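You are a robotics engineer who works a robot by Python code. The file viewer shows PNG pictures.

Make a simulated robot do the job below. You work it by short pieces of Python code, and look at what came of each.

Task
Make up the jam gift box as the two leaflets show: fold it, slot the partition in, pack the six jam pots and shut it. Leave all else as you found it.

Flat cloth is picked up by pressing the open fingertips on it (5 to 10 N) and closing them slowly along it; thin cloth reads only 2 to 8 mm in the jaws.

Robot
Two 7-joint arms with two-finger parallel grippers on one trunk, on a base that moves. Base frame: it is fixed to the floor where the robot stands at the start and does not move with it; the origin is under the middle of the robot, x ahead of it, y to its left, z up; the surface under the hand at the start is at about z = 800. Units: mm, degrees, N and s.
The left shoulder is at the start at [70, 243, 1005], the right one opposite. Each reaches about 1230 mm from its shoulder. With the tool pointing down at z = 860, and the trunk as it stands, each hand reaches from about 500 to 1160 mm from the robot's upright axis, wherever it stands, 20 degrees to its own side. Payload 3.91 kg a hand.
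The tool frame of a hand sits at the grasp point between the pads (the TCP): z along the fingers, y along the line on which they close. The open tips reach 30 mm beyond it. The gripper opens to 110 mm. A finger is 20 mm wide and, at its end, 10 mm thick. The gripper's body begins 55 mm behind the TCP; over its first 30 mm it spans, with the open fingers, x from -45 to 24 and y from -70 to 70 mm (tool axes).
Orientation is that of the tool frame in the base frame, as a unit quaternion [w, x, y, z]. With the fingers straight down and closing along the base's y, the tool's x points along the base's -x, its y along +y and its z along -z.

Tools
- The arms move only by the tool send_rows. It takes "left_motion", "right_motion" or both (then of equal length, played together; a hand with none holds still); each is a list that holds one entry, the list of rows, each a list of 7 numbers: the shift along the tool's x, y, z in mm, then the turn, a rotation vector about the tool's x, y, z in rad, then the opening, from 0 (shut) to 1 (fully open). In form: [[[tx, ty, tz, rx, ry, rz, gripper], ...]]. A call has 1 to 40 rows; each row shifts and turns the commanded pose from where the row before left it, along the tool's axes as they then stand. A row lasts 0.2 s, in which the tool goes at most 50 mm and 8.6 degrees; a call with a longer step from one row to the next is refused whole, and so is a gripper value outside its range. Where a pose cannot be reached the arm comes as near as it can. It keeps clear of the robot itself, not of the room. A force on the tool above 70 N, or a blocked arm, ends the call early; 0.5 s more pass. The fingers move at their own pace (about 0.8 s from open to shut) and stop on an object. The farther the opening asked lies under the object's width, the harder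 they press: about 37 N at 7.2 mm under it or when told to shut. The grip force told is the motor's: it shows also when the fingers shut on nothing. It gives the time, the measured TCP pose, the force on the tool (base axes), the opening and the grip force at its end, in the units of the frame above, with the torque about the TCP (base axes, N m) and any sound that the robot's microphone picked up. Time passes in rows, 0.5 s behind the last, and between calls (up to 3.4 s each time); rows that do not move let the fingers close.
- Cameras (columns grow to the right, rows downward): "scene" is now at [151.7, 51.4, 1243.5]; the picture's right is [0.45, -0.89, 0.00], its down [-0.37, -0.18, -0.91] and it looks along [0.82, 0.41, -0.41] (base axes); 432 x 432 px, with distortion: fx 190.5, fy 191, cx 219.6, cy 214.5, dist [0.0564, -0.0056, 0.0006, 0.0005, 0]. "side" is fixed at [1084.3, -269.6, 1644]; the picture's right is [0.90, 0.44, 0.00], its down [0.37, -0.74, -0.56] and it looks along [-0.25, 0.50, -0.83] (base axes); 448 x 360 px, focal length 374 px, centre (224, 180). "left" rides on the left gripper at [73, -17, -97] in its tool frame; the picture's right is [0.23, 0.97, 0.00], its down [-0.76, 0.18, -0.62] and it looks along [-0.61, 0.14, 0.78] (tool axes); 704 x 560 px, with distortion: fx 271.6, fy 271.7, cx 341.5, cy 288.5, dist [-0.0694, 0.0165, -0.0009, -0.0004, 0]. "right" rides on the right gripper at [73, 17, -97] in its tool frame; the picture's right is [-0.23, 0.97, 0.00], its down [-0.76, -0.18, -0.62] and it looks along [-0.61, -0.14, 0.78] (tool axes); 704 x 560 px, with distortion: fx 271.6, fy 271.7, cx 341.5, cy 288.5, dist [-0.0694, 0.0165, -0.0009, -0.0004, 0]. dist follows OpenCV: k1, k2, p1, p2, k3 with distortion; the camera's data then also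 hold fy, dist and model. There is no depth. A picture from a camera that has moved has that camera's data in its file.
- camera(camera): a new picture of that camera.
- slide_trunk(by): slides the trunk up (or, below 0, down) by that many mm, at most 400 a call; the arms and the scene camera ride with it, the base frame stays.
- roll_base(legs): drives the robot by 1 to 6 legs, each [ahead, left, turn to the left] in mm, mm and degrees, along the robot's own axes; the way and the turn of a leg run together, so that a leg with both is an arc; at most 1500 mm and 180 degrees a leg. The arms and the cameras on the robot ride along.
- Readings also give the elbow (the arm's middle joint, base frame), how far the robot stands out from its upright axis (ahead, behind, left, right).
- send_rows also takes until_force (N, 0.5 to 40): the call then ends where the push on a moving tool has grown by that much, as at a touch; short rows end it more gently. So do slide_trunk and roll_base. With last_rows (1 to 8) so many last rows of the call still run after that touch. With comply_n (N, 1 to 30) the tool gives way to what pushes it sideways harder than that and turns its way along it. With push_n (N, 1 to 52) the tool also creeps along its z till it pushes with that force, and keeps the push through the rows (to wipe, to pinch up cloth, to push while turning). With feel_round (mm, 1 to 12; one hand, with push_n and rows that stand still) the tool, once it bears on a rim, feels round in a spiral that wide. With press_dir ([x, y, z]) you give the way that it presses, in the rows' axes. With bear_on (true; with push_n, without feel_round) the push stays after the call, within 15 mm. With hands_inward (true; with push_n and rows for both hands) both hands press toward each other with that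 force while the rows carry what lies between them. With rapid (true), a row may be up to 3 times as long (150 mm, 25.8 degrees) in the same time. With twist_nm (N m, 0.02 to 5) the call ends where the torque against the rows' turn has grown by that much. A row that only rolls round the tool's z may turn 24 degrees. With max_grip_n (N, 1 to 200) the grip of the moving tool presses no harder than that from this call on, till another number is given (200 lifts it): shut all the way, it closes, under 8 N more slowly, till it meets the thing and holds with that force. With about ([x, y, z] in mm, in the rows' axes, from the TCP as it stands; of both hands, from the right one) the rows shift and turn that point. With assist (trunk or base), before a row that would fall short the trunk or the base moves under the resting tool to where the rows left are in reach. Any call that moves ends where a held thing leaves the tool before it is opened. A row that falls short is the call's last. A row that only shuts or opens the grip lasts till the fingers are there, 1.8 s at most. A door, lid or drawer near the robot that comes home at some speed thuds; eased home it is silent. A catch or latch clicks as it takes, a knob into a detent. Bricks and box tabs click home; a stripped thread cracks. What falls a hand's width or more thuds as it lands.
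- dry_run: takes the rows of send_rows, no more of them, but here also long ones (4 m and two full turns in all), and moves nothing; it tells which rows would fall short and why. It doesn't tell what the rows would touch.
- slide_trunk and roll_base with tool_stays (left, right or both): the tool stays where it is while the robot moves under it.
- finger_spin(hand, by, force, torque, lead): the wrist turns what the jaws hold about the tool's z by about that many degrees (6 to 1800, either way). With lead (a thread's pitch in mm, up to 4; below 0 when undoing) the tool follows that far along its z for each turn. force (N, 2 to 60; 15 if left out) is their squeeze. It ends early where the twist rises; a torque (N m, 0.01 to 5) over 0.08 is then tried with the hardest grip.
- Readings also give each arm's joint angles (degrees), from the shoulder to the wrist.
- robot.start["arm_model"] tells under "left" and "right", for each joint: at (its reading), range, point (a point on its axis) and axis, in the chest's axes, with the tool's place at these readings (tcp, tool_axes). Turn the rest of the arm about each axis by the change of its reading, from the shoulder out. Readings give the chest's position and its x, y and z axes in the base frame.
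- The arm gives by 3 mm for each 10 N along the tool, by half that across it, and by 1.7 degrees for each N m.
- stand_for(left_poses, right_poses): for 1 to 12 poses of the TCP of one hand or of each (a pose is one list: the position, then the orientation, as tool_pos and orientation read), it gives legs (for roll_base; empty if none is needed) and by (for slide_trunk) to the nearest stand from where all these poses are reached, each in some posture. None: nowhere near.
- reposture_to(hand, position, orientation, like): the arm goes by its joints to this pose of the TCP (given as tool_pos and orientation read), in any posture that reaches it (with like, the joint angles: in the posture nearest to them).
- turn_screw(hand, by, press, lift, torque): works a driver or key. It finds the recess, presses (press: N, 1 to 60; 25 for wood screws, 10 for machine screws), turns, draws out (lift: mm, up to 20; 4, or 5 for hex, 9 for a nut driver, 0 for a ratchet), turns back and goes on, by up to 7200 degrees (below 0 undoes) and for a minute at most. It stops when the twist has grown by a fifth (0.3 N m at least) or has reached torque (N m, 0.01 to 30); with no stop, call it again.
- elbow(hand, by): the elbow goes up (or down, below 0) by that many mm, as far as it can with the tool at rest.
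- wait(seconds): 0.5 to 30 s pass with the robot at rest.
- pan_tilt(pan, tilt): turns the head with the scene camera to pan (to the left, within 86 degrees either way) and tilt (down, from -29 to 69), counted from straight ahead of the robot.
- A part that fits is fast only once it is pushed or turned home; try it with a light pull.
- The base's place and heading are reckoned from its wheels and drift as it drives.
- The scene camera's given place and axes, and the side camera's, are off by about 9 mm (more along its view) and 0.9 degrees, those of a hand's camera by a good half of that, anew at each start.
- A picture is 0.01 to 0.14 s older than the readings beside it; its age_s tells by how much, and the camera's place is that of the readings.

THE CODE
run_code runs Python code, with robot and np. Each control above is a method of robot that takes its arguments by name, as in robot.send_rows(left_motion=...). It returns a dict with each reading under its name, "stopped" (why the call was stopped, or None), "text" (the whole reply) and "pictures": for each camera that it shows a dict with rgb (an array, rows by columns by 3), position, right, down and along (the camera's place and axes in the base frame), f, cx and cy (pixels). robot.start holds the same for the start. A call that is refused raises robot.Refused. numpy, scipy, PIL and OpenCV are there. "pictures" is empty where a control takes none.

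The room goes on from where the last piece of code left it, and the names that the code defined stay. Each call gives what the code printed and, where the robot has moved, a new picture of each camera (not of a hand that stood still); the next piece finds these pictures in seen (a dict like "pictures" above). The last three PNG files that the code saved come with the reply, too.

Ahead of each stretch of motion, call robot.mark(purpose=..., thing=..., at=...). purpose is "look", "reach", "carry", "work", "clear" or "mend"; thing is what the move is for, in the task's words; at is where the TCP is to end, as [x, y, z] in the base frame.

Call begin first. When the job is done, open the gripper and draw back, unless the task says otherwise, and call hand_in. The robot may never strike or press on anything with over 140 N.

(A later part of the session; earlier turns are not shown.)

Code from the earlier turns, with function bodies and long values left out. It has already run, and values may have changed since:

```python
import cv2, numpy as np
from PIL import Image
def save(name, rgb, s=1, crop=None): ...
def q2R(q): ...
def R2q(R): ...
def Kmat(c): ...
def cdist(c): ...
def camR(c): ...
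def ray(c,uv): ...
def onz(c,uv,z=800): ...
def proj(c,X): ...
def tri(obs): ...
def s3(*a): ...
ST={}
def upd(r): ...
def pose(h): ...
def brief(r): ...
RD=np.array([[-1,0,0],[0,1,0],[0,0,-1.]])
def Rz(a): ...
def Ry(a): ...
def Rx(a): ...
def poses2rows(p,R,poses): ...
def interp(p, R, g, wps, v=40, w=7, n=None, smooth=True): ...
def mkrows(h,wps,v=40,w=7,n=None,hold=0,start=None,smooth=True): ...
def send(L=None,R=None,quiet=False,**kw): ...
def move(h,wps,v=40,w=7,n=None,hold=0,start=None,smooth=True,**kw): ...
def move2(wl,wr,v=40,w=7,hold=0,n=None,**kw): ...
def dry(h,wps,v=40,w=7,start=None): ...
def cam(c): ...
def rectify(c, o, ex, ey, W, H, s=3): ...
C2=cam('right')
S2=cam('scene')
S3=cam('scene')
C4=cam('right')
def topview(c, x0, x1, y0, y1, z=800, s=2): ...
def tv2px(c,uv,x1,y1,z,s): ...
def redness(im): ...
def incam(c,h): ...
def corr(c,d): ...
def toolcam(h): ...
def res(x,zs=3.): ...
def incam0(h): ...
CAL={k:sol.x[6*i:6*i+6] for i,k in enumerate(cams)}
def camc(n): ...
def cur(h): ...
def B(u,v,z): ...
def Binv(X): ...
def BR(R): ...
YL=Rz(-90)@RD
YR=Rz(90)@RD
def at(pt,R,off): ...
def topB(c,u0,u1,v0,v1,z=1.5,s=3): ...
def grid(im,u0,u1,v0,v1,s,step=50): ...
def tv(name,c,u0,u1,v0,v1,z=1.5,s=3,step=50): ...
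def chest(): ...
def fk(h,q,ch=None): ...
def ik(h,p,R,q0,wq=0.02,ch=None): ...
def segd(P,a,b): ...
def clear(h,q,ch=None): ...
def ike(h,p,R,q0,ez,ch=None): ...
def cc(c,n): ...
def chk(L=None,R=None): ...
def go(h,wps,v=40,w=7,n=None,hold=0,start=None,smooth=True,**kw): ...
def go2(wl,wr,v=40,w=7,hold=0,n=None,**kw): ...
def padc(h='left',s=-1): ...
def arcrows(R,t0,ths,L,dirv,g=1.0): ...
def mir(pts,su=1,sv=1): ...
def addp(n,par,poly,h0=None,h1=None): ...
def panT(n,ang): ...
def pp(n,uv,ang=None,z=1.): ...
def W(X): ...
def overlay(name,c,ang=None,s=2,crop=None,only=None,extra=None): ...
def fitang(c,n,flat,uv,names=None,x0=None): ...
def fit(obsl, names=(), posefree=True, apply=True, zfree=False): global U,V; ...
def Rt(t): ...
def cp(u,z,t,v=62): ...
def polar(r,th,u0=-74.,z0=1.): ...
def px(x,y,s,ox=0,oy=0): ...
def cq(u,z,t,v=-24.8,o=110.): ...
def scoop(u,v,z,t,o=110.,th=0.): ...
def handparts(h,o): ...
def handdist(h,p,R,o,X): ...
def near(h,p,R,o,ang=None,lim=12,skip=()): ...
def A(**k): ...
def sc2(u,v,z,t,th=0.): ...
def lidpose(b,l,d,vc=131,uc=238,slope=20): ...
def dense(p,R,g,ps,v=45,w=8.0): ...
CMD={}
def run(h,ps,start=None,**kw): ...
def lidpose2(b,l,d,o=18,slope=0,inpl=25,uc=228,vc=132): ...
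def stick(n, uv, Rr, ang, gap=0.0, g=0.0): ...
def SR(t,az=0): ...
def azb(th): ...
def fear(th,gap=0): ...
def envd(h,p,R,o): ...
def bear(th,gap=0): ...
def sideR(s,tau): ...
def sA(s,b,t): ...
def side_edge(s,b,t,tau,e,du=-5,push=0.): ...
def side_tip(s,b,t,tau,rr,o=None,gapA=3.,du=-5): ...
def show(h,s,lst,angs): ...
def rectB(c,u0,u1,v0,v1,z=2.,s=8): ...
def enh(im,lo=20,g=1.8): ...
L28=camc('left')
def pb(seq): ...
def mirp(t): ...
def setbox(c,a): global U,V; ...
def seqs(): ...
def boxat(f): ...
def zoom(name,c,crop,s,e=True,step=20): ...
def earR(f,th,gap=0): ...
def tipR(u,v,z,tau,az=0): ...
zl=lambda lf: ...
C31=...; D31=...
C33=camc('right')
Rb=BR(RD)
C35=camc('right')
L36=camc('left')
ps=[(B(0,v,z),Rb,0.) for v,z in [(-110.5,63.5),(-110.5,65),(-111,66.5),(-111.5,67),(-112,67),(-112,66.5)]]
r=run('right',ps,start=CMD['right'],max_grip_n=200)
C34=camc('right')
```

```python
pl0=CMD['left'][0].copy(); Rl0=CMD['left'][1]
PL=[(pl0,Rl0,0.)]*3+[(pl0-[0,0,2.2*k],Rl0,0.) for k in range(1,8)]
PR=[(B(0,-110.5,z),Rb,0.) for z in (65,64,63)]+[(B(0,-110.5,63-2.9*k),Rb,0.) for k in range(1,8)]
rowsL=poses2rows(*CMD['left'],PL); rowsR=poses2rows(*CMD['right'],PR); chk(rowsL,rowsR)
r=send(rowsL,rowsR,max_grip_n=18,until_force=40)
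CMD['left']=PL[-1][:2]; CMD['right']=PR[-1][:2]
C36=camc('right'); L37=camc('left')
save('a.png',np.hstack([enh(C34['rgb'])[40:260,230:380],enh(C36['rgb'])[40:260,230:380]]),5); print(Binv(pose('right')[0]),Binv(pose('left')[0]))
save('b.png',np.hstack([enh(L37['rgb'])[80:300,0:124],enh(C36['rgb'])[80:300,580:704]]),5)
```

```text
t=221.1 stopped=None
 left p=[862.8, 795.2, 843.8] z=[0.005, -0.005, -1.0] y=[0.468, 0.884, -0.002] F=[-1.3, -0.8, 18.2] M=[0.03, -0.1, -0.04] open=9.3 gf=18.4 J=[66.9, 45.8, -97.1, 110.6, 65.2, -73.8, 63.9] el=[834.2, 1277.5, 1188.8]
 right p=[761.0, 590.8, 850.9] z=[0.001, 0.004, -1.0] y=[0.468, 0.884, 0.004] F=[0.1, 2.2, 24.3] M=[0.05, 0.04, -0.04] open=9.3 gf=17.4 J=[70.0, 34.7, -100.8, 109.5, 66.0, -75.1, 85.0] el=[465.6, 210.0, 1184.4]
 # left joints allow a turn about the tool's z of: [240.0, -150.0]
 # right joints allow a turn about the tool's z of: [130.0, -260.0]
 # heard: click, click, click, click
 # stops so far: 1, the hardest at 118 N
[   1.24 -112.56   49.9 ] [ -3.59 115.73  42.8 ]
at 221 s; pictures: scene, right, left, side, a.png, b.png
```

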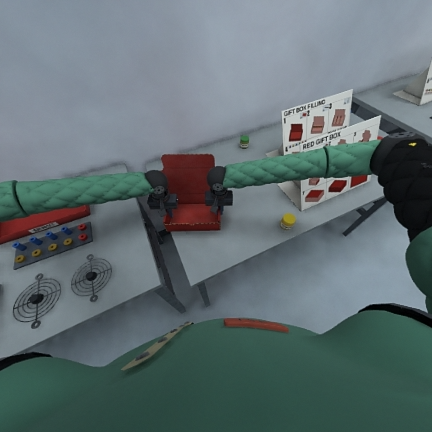

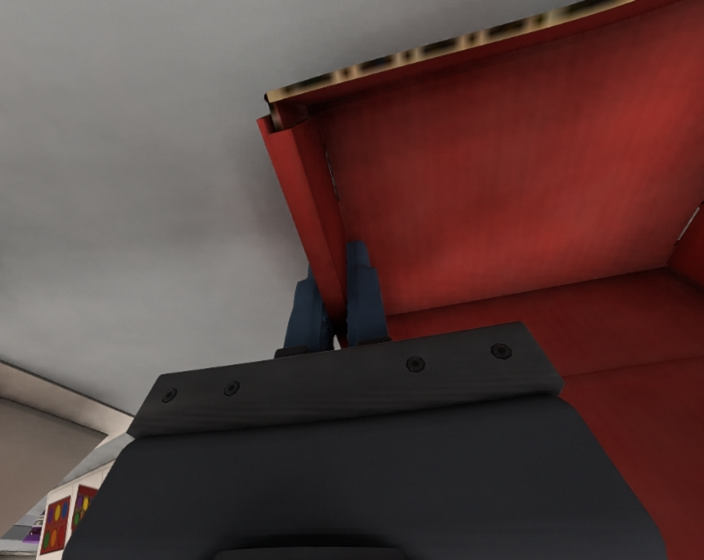

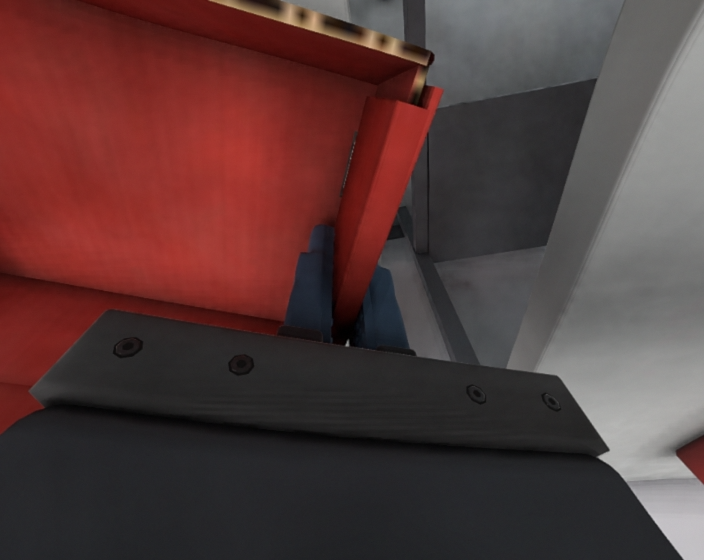

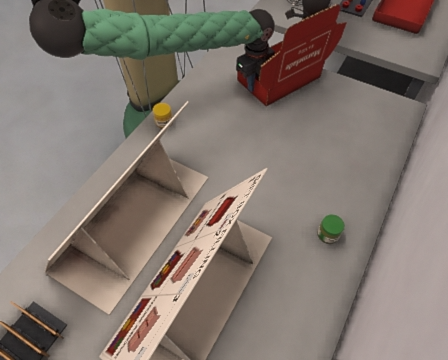

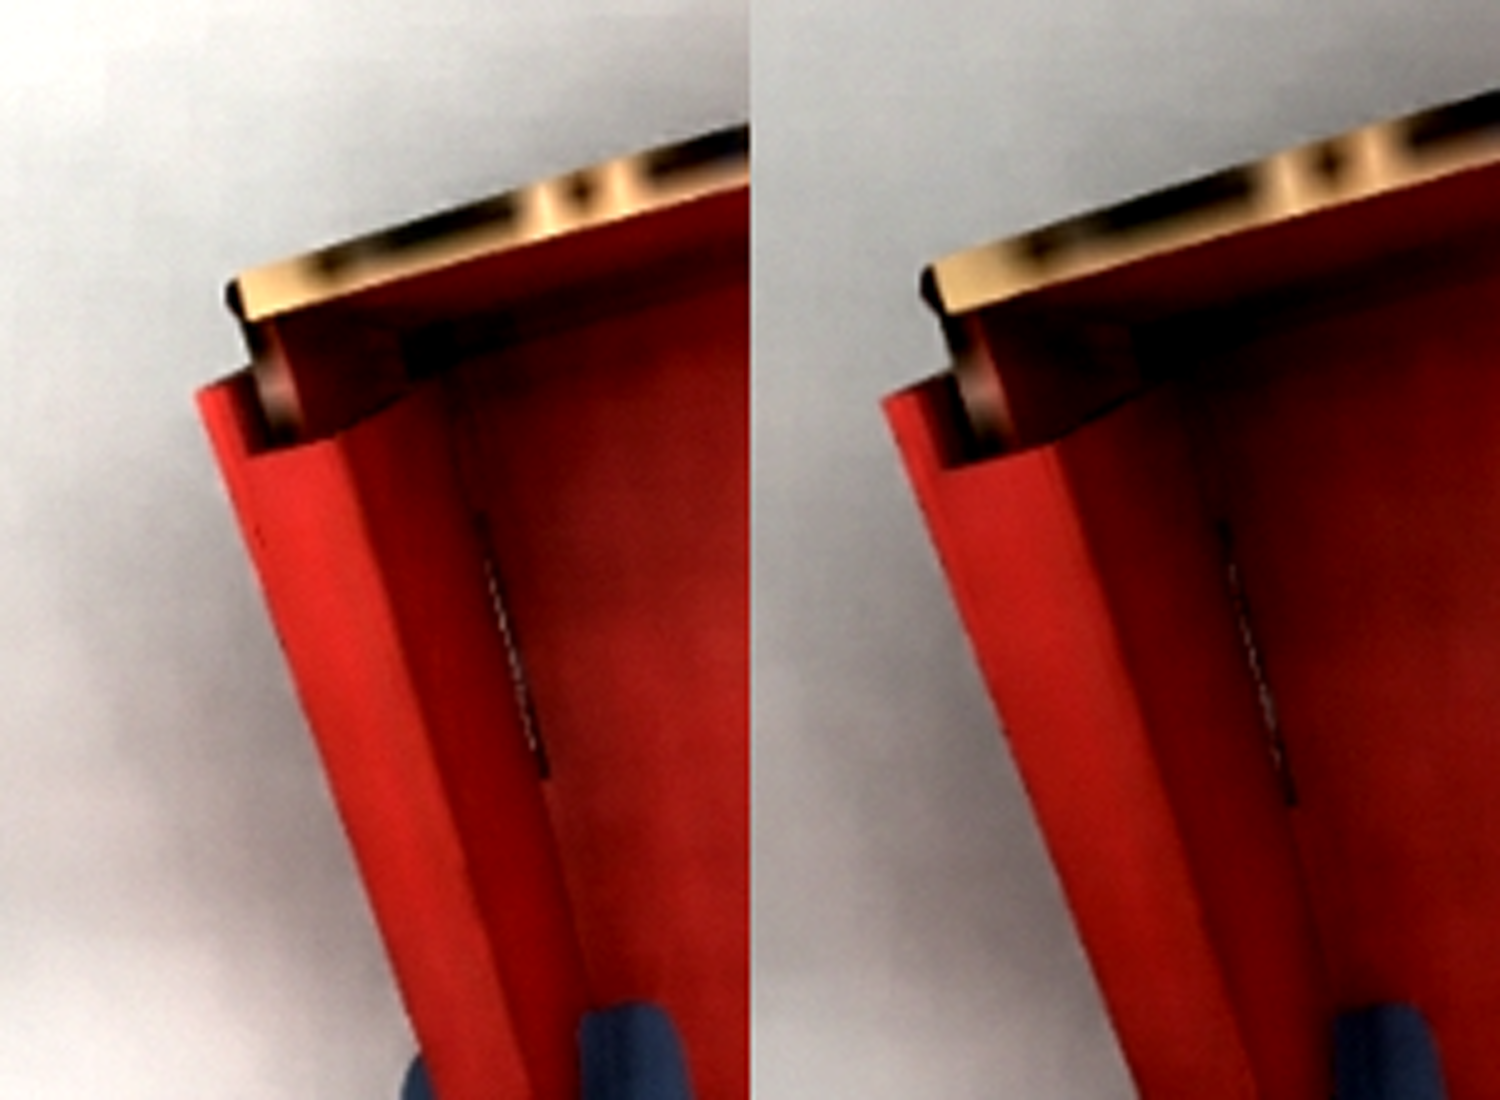

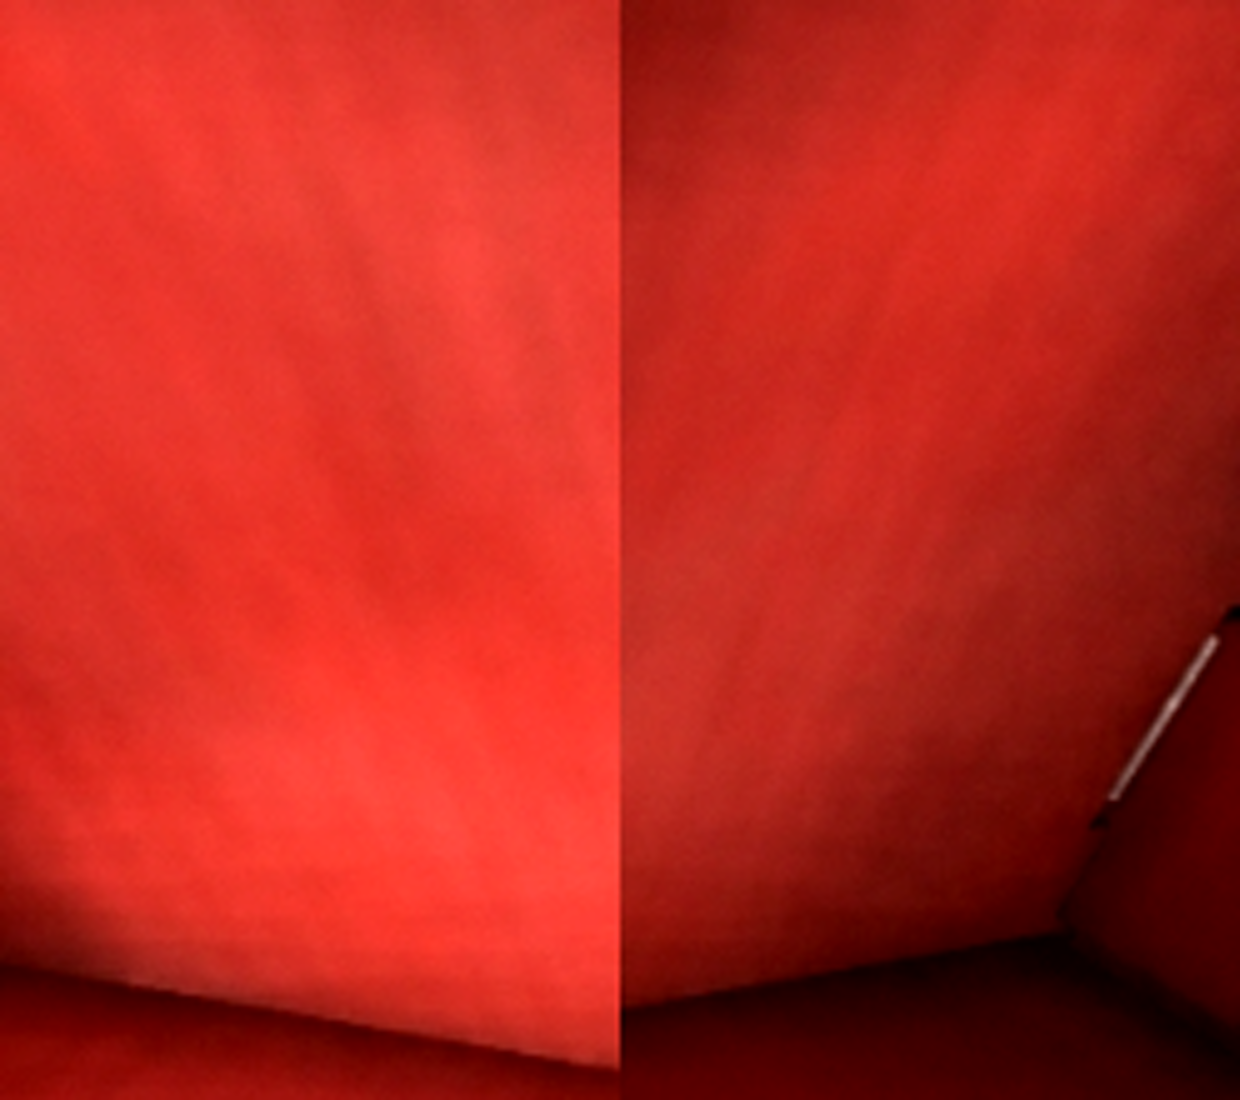

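```python
for n in ['S1','C1','C2','S2','S3','S4','C4','D4']:
    c=globals()[n]; print(n,np.round(c['position']),np.round(c['along'],2),c['rgb'].shape)
save('a.png',C2['rgb'],2); save('b.png',C4['rgb'],2); save('c.png',np.hstack([S2['rgb'],S3['rgb']]),2)
```

```text
S1 [ 151.  -39. 1236.] [ 0.8  -0.38 -0.47] (432, 432, 3)
C1 [ 383.   47. 1115.] [ 0.97 -0.14 -0.21] (560, 704, 3)
C2 [ 736.  -30. 1205.] [ 0.9  -0.14 -0.42] (560, 704, 3)
S2 [ 152.  -40. 1237.] [ 0.8  -0.38 -0.47] (432, 432, 3)
S3 [ 154.  -39. 1434.] [ 0.8  -0.38 -0.47] (432, 432, 3)
S4 [ 262.  575. 1401.] [ 0.66 -0.04 -0.75] (432, 432, 3)
C4 [ 851.  542. 1404.] [ 0.9  -0.14 -0.42] (560, 704, 3)
D4 [1084. -270. 1644.] [-0.25  0.5  -0.83] (360, 448, 3)
at 221 s; pictures: a.png, b.png, c.png
```

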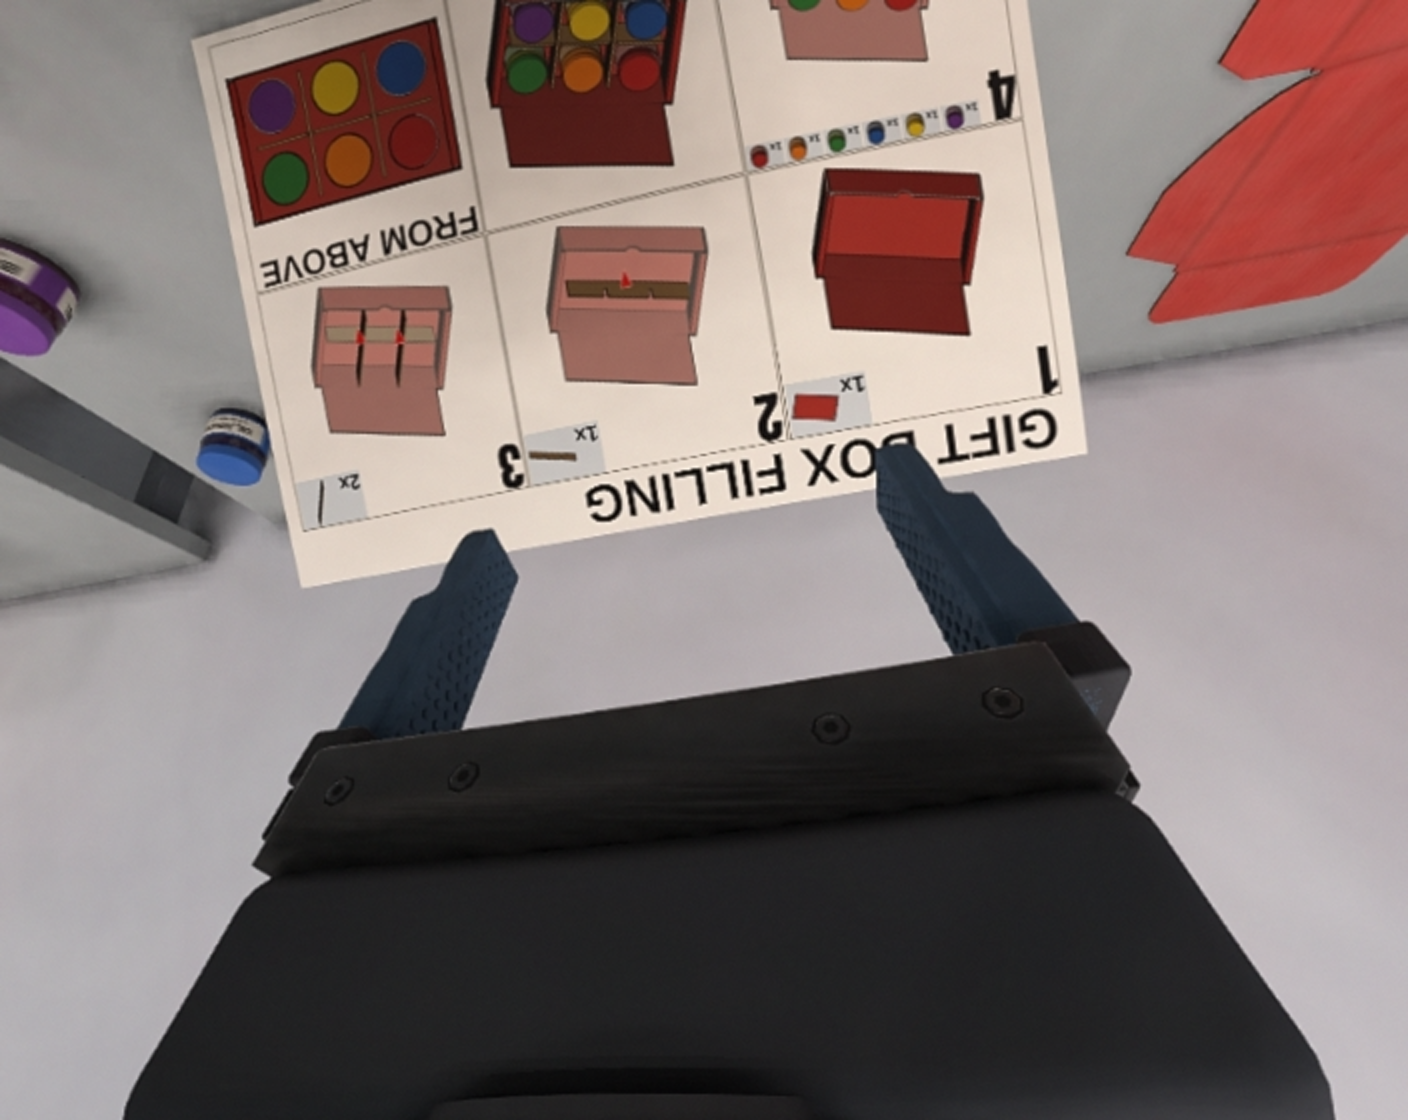

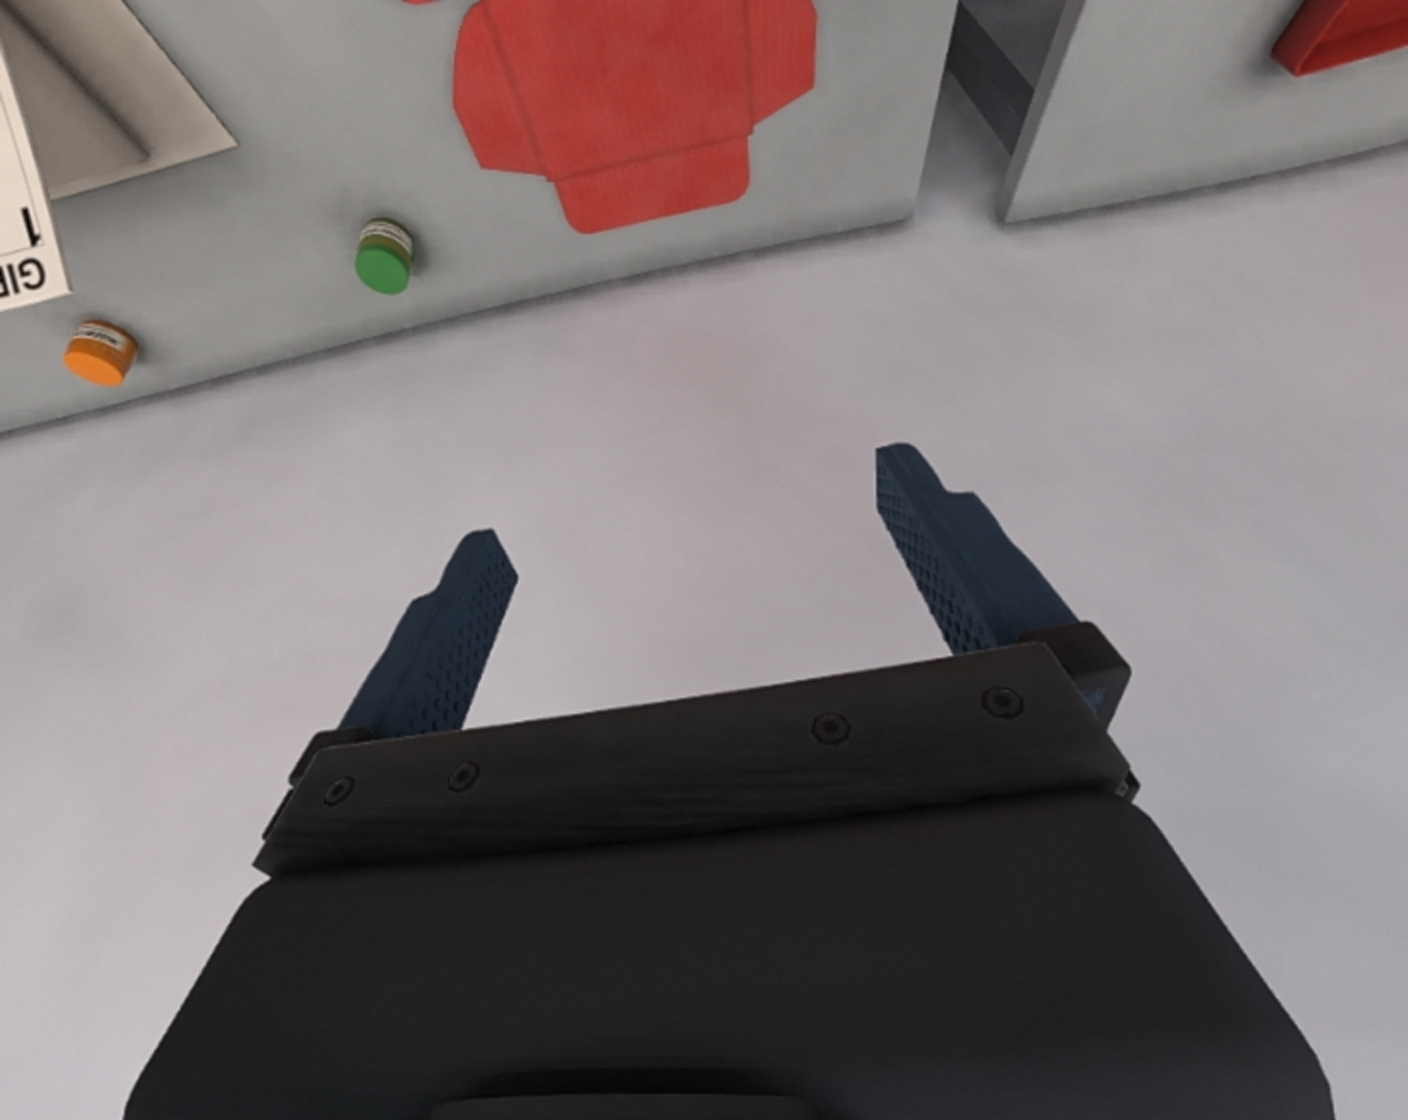

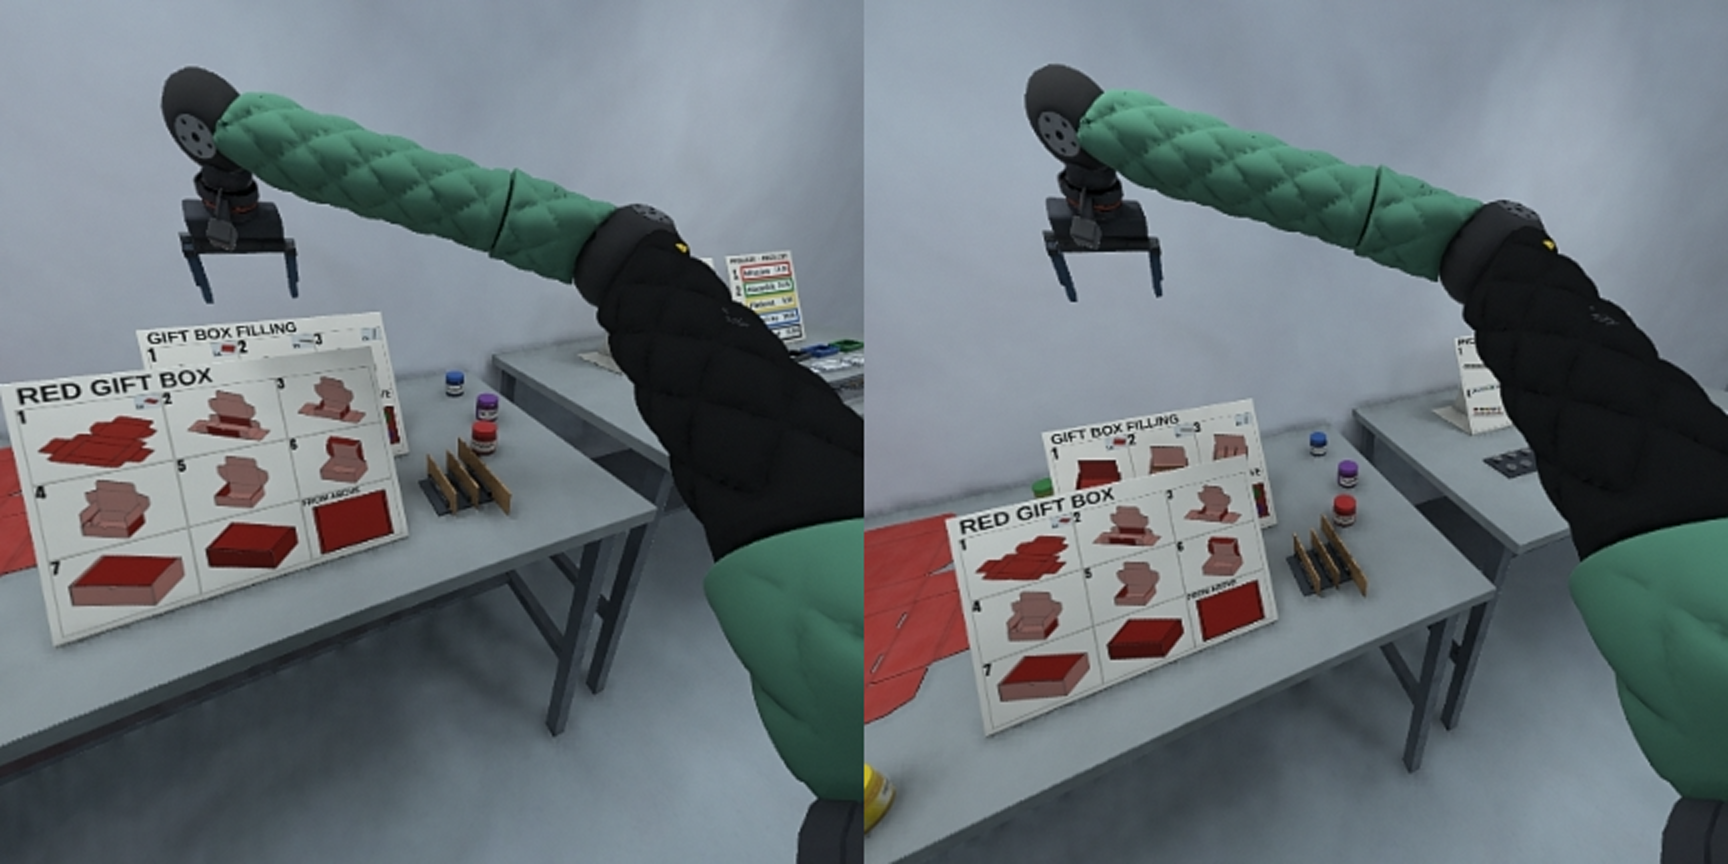

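```python
s2=corr(S2,CAL['scene']) if 'cal' not in S2 else S2; s3=corr(S3,CAL['scene'])
print(S2.keys())
a=zoom(None,S2,(195,170,275,270),9,step=10); b=zoom(None,S3,(195,205,275,305),9,step=10); Image.fromarray(np.hstack([a,b])).save('a.png')
zoom('b.png',C31,(0,150,140,350),5)
zoom('c.png',D31,(0,280,100,360),10,step=10);
```

```text
dict_keys(['position', 'right', 'down', 'along', 'f', 'cx', 'cy', 'fy', 'dist', 'model', 'age_s', 'rgb'])
at 221 s; pictures: a.png, b.png, c.png
```

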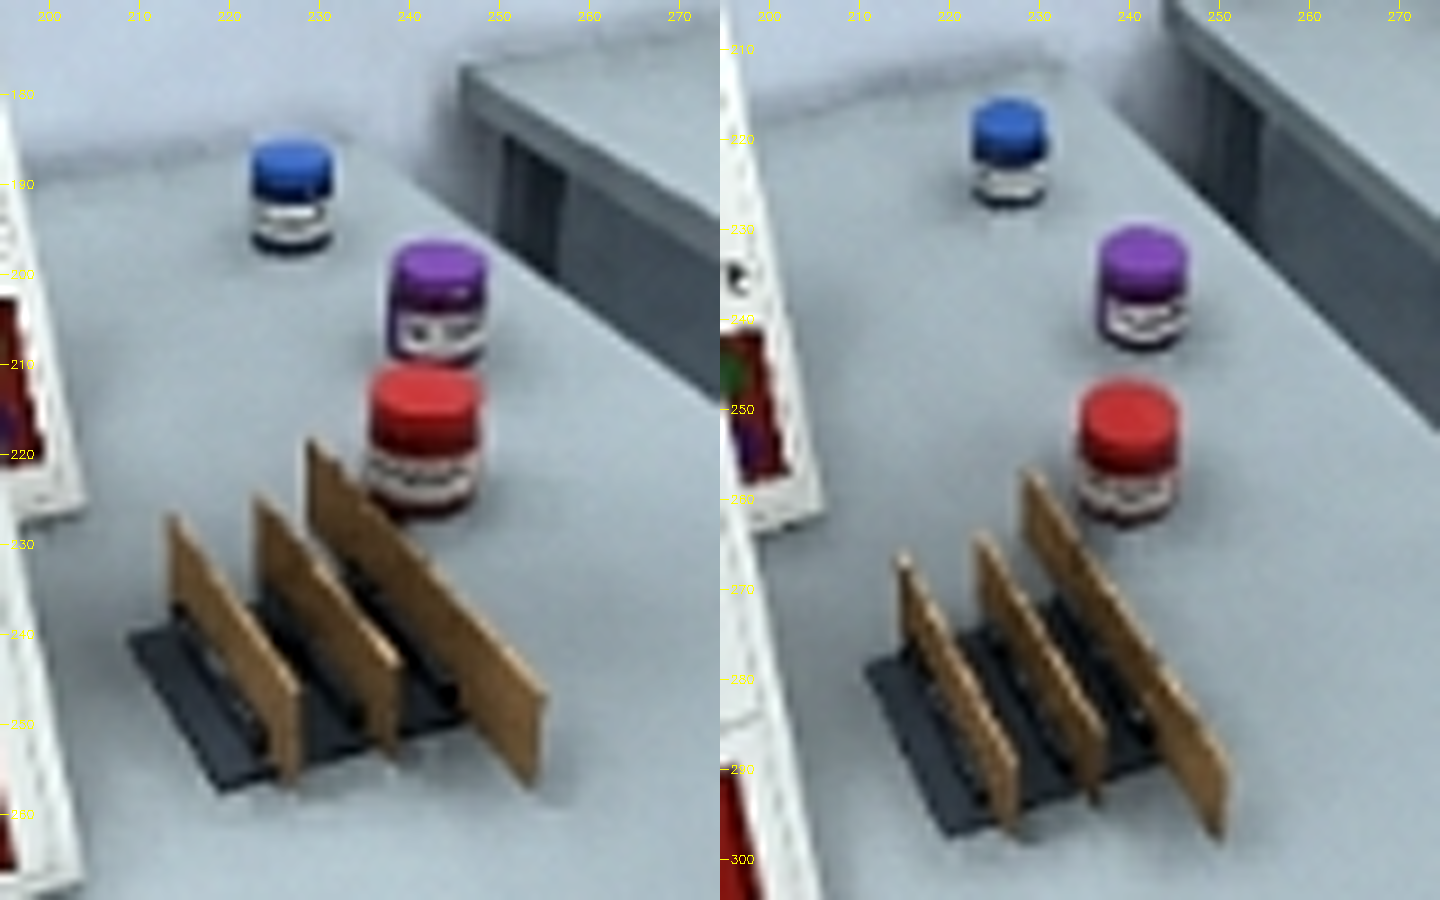

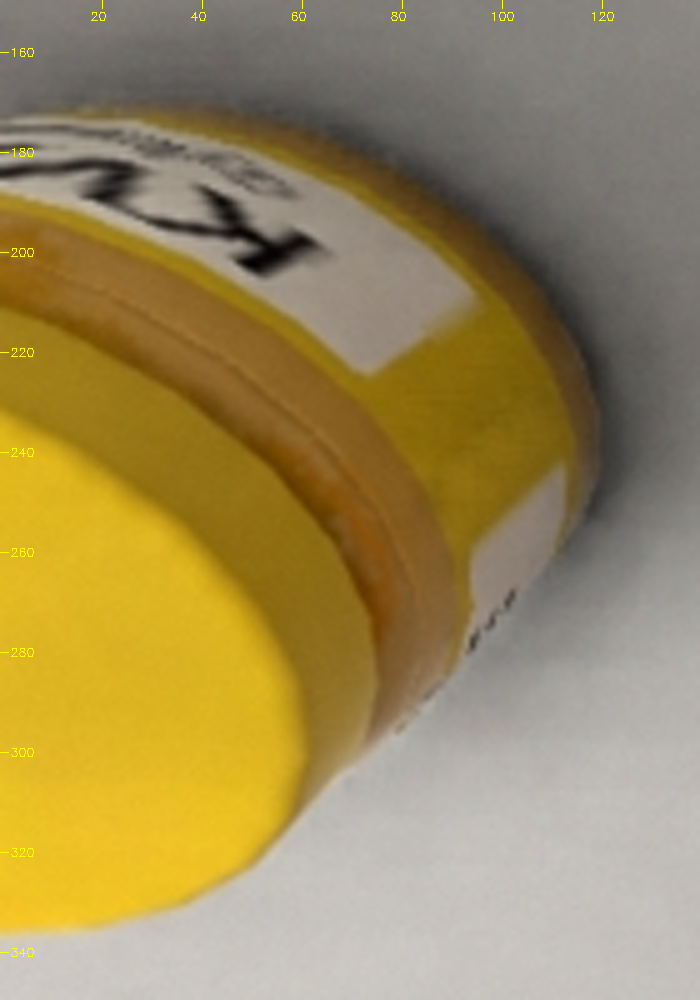

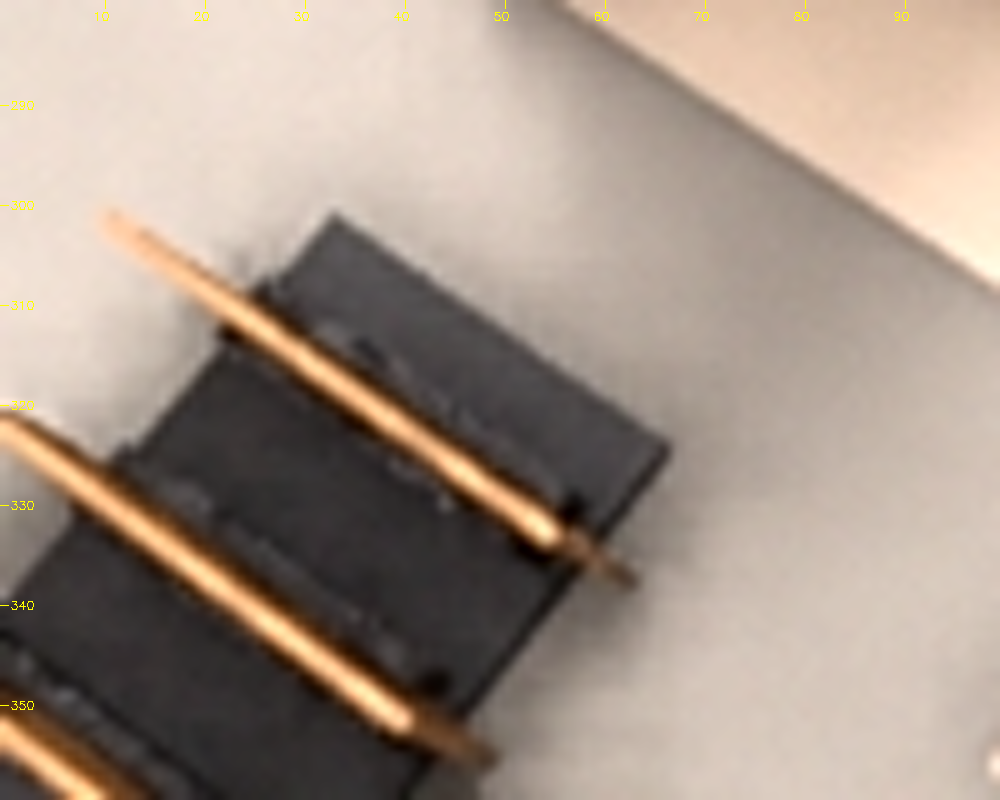

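```python
s2=corr(S2,CAL['scene']); s3=corr(S3,CAL['scene']); c2=corr(C2,CAL['right']); c4_=corr(C4,CAL['right'])
P={'s1 near top':[(s2,(227.3,246.3)),(s3,(227.2,289.5)),(D31,(10.7,301.5))],'s1 far top':[(s2,(213.5,226.7)),(s3,(214.7,266)),(D31,(55,333))],
's1 near bot':[(s2,(226.8,257)),(s3,(226.8,297))],
's2 near top':[(s2,(238.5,243.3)),(s3,(237,286)),(D31,(-1,320.8))],'s2 far top':[(s2,(223.3,224.7)),(s3,(223.3,264)),(D31,(40.5,351.5))],
'L near top':[(s2,(254.7,246.5)),(s3,(251,290.5))],'L far top':[(s2,(228.9,218.5)),(s3,(228.6,256.8))],'L near bot':[(s2,(253.5,257)),(s3,(250,297.5))],
'red':[(s2,(241.8,212.7)),(s3,(240,250))],'purple':[(s2,(243.4,198.7)),(s3,(241.5,232.7))],'blue':[(s2,(226.9,187)),(s3,(226.7,217.8)),(c2,(115,230))]}
for k,o in P.items():
    X,e=tri(o); print(k,np.round(X,1),np.round(e,1), 'on853' ,[np.round(onz(c,uv,853)[0][:2]).tolist() for c,uv in o])
print('orange',onz(c4_,(47.5,184),853),'green',onz(c4_,(191,135.5),853))
print(tri([(c4_,(191,135.5)),(D31,(333,224.5))]))
```

```text
s1 near top [ 585.4 -269.   846.7] [0.5 0.5 1.8] on853 [[579.0, -267.0], [580.0, -268.0], [591.0, -266.0]]
s1 far top [ 712.6 -276.1  847.2] [0.5 0.4 1.9] on853 [[703.0, -274.0], [708.0, -275.0], [716.0, -273.0]]
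s1 near bot [ 593.3 -273.8  794.9] [0.1 0.1] on853 [[535.0, -243.0], [553.0, -253.0]]
s2 near top [ 588.2 -311.4  841.4] [0.9 0.7 3.1] on853 [[576.0, -307.0], [578.0, -308.0], [598.0, -306.0]]
s2 far top [ 709.5 -315.7  845.9] [0.6 0.2 1.9] on853 [[700.0, -313.0], [702.0, -313.0], [714.0, -312.0]]
L near top [ 538.3 -343.1  854.7] [0. 0.] on853 [[540.0, -344.0], [539.0, -344.0]]
L far top [ 734.8 -355.8  850.7] [0. 0.] on853 [[731.0, -354.0], [732.0, -355.0]]
L near bot [ 549.5 -350.9  800.3] [0.1 0.1] on853 [[501.0, -313.0], [517.0, -325.0]]
red [ 750.4 -424.7  853.1] [0.1 0.1] on853 [[750.0, -425.0], [751.0, -425.0]]
purple [ 869.  -505.3  853.4] [0.1 0.1] on853 [[869.0, -506.0], [870.0, -505.0]]
blue [1039.2 -502.9  854.1] [0.4 0.5 2.8] on853 [[1046.0, -508.0], [1046.0, -507.0], [1035.0, -496.0]]
orange [[1138.63 -179.43  853.  ]] green [[1140.3   216.75  853.  ]]
(array([1141.69,  214.84,  849.88]), [0.1642247136901455, 0.12482765276473148])
at 221 s; pictures: none, as the robot has not moved
```

```python
print([ (k,ST[k]) for k in ST if 'stands' in k or 'robot' in k or 'chest' in k])
POT={'red':(750.4,-424.7),'purple':(869,-505),'blue':(1038,-500),'orange':(1138.6,-179.4),'green':(1141,215.8),'yellow':(577,353)}
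def chs(bx,by,hd,z):
    return (np.array([bx,by,0])+Rz(hd)@[8.4,0,0]+[0,0,z],Rz(hd))
TIL=12
def Rpot(yaw,til=TIL): return Rz(yaw)@Ry(-til)@RD
print(np.round(Rpot(0),2))
def evalst(bx,by,hd,z,cx,cy,a,verbose=False):
    ch=chs(bx,by,hd,z); out=[]
    tg=[('long',np.array([636,-350,850.]),RD),('s1',np.array([649,-272,850.]),RD)]+[(k,np.r_[POT[k],875],Rpot(0 if k!='orange' else 60)) for k in ('red','purple','blue','orange')]
    c=np.array([cx,cy,801.])
    tg+=[('cell%d%d'%(u,v),c+Rz(a)@[u,v,75],Rpot(a)) for u,v in((37,72),(-37,-72),(37,-72))]+[('longin',c+[0,0,50],Rz(a)@YR)]
    for k,p,R in tg:
        best=None
        for ez in (z-80,z-200):
            q,e=ike('right',p,R,[60,35,-90,90,60,-70,20],ez,ch); cl_=clear('right',q,ch); m=min(cl_.values())-e*10
            if best is None or m>best[0]: best=(m,q,e,cl_)
        out.append((k,round(best[0])))
        if verbose: print(k,np.round(best[1]),round(best[2],1),best[3])
    return out
for st in [(200,250,0,1400),(200,150,10,1400),(250,150,10,1490),(200,200,5,1490)]:
    print(st,evalst(*st,720,600,0))
evalst(200,150,10,1400,720,600,0,True);
```

```text
[('robot x, y, heading', [196.2, 883.8, -22.3]), ('stands out', [704.0, 270.0, 689.0, 604.0]), ('chest position', [205.4, 881.1, 1349.4]), ('chest axes', [[0.9244, -0.3815, -0.0061], [0.3815, 0.9244, -0.0005], [0.0059, -0.0019, 1.0]])]
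[[-0.98  0.    0.21]
 [ 0.    1.    0.  ]
 [-0.21  0.   -0.98]]
(200, 250, 0, 1400) [('long', 89), ('s1', 11), ('red', 122), ('purple', 162), ('blue', 158), ('orange', 31), ('cell3772', 169), ('cell-37-72', 100), ('cell37-72', 97), ('longin', 134)]
(200, 150, 10, 1400) [('long', 87), ('s1', 11), ('red', 120), ('purple', 162), ('blue', 158), ('orange', 38), ('cell3772', 162), ('cell-37-72', 104), ('cell37-72', 102), ('longin', 136)]
(250, 150, 10, 1490) [('long', 89), ('s1', 11), ('red', 122), ('purple', 162), ('blue', 158), ('orange', 69), ('cell3772', 141), ('cell-37-72', 166), ('cell37-72', 159), ('longin', 177)]
(200, 200, 5, 1490) [('long', 89), ('s1', 11), ('red', 122), ('purple', 162), ('blue', 158), ('orange', 63), ('cell3772', 143), ('cell-37-72', 161), ('cell37-72', 153), ('longin', 180)]
long [  98.   98. -147.  124.   56.  -53.   49.] 0.2 {'upper': 458, 'fore': 122, 'hand': 89}
s1 [-39.  65.   2. 127.  50. -74.  44.] 0.0 {'upper': 444, 'fore': 47, 'hand': 11}
red [ 108.  100. -147.  115.   59.  -47.   38.] 0.3 {'upper': 459, 'fore': 184, 'hand': 123}
purple [-24.  68.   7.  96.  64. -64.  14.] 0.0 {'upper': 419, 'fore': 204, 'hand': 162}
blue [ 67.  73. -99.  75.  88. -47.  14.] 0.0 {'upper': 359, 'fore': 181, 'hand': 158}
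orange [  80.   51. -113.   72.  101.  -48.  -33.] 0.0 {'upper': 252, 'fore': 38, 'hand': 88}
cell3772 [  82.  -23. -124.   65.   83.  -62.  105.] 0.2 {'upper': 177, 'fore': 164, 'hand': 363}
cell-37-72 [  83.  -10. -122.   93.   69.  -66.  123.] 0.0 {'upper': 191, 'fore': 104, 'hand': 217}
cell37-72 [  83.   -7. -122.   87.   71.  -64.  114.] 0.0 {'upper': 193, 'fore': 102, 'hand': 220}
longin [  83.  -17. -126.   75.   92.  -56.   13.] 0.0 {'upper': 186, 'fore': 136, 'hand': 291}
at 221 s; pictures: none, as the robot has not moved
```

```python
for st in [(200,250,0,1440),(180,200,5,1440),(220,220,10,1440),(150,200,0,1400)]:
    print(st,evalst(*st,715,585,10))
evalst(200,220,5,1440,715,585,10,True)
def P7(p,R): return [float(x) for x in (*p,*R2q(R))]
c=np.array([715,585,801.])
RP=[P7([636,-350,850.],RD),P7([624,-272,850.],RD)]+[P7(np.r_[POT[k],875],Rpot(0 if k!='orange' else 60)) for k in ('red','purple','blue','orange')]+[P7(c+Rz(10)@[u,v,75],Rpot(10)) for u,v in((37,72),(-37,-72),(-37,72))]
print(robot.stand_for(right_poses=RP,left_poses=[P7(np.r_[POT['green'],875],Rpot(0)),P7(np.r_[POT['yellow'],875],Rpot(0)),P7(c+[0,80,50],YL)])['text'])
```

```text
(200, 250, 0, 1440) [('long', 89), ('s1', 11), ('red', 122), ('purple', 162), ('blue', 158), ('orange', 45), ('cell3772', 177), ('cell-37-72', 109), ('cell37-72', 112), ('longin', 155)]
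(180, 200, 5, 1440) [('long', 89), ('s1', 11), ('red', 122), ('purple', 162), ('blue', 158), ('orange', 46), ('cell3772', 176), ('cell-37-72', 109), ('cell37-72', 112), ('longin', 155)]
(220, 220, 10, 1440) [('long', 87), ('s1', 11), ('red', 120), ('purple', 162), ('blue', 158), ('orange', 48), ('cell3772', 205), ('cell-37-72', 116), ('cell37-72', 122), ('longin', 164)]
(150, 200, 0, 1400) [('long', 89), ('s1', 11), ('red', 122), ('purple', 162), ('blue', 158), ('orange', 31), ('cell3772', 99), ('cell-37-72', 85), ('cell37-72', 85), ('longin', 123)]
long [-42.  64.   9. 115.  55. -69.  25.] 0.0 {'upper': 495, 'fore': 122, 'hand': 89}
s1 [-30.  68.  -7. 119.  52. -69.  37.] 0.0 {'upper': 472, 'fore': 48, 'hand': 11}
red [-33.  66.   8. 105.  59. -59.  18.] 0.0 {'upper': 477, 'fore': 184, 'hand': 122}
purple [ 47.  81. -84.  85.  83. -42.  12.] 0.0 {'upper': 438, 'fore': 204, 'hand': 162}
blue [ 41.  62. -57.  61.  77. -58.  -0.] 0.0 {'upper': 304, 'fore': 176, 'hand': 158}
orange [  82.   43. -125.   62.  116.  -43.  -46.] 0.0 {'upper': 253, 'fore': 46, 'hand': 88}
cell3772 [  83.  -23. -130.   74.   79.  -55.  102.] 0.0 {'upper': 225, 'fore': 199, 'hand': 349}
cell-37-72 [  83.   -8. -129.   98.   63.  -59.  115.] 0.0 {'upper': 231, 'fore': 110, 'hand': 195}
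cell37-72 [  83.   -7. -127.   91.   67.  -56.  106.] 0.0 {'upper': 231, 'fore': 115, 'hand': 207}
longin [  83.  -16. -131.   81.   89.  -50.    5.] 0.0 {'upper': 226, 'fore': 157, 'hand': 276}
legs: [[450.0, -300.0, 0.0], [0.0, 0.0, 30.0]]
by: 100.0
at 221 s; pictures: scene, side
```

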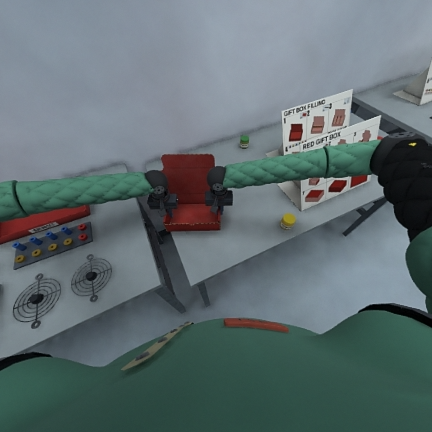

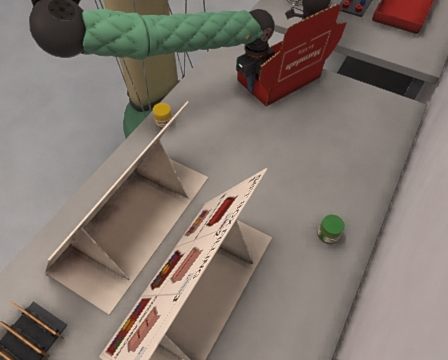

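```python
robot.mark(purpose='clear',thing='right side wall of the gift box',at=B(0,-110.5,50).round().tolist())
r=run('right',[(B(0,-110.5,z),Rb,o/110) for z,o in [(43,20),(44,30),(47,34),(52,34)]],start=CMD['right'])
C37=camc('right')
save('a.png',np.hstack([enh(C36['rgb'])[40:260,230:380],enh(C37['rgb'])[40:260,230:380]]),5); print(Binv(pose('right')[0]))
```

```text
t=224.2 stopped=None
 left p=[860.6, 795.1, 843.0] z=[0.005, -0.005, -1.0] y=[0.468, 0.884, -0.002] F=[0.7, -1.7, 17.7] M=[0.09, 0.08, -0.04] open=9.2 gf=17.5 J=[66.9, 46.0, -97.1, 110.9, 65.0, -73.8, 64.0] el=[834.7, 1275.0, 1188.4]
 right p=[758.7, 590.3, 849.2] z=[-0.002, 0.0, -1.0] y=[0.468, 0.884, -0.0] F=[0.0, 0.5, 0.3] M=[0.01, -0.04, 0.01] open=33.5 gf=0.1 J=[69.7, 34.9, -100.5, 110.0, 65.7, -75.5, 85.2] el=[461.0, 209.2, 1184.4]
 # right joints allow a turn about the tool's z of: [120.0, -260.0]
 # stops so far: 1, the hardest at 118 N
[  -0.56 -114.08   48.2 ]
at 224 s; pictures: scene, right, side, a.png
```

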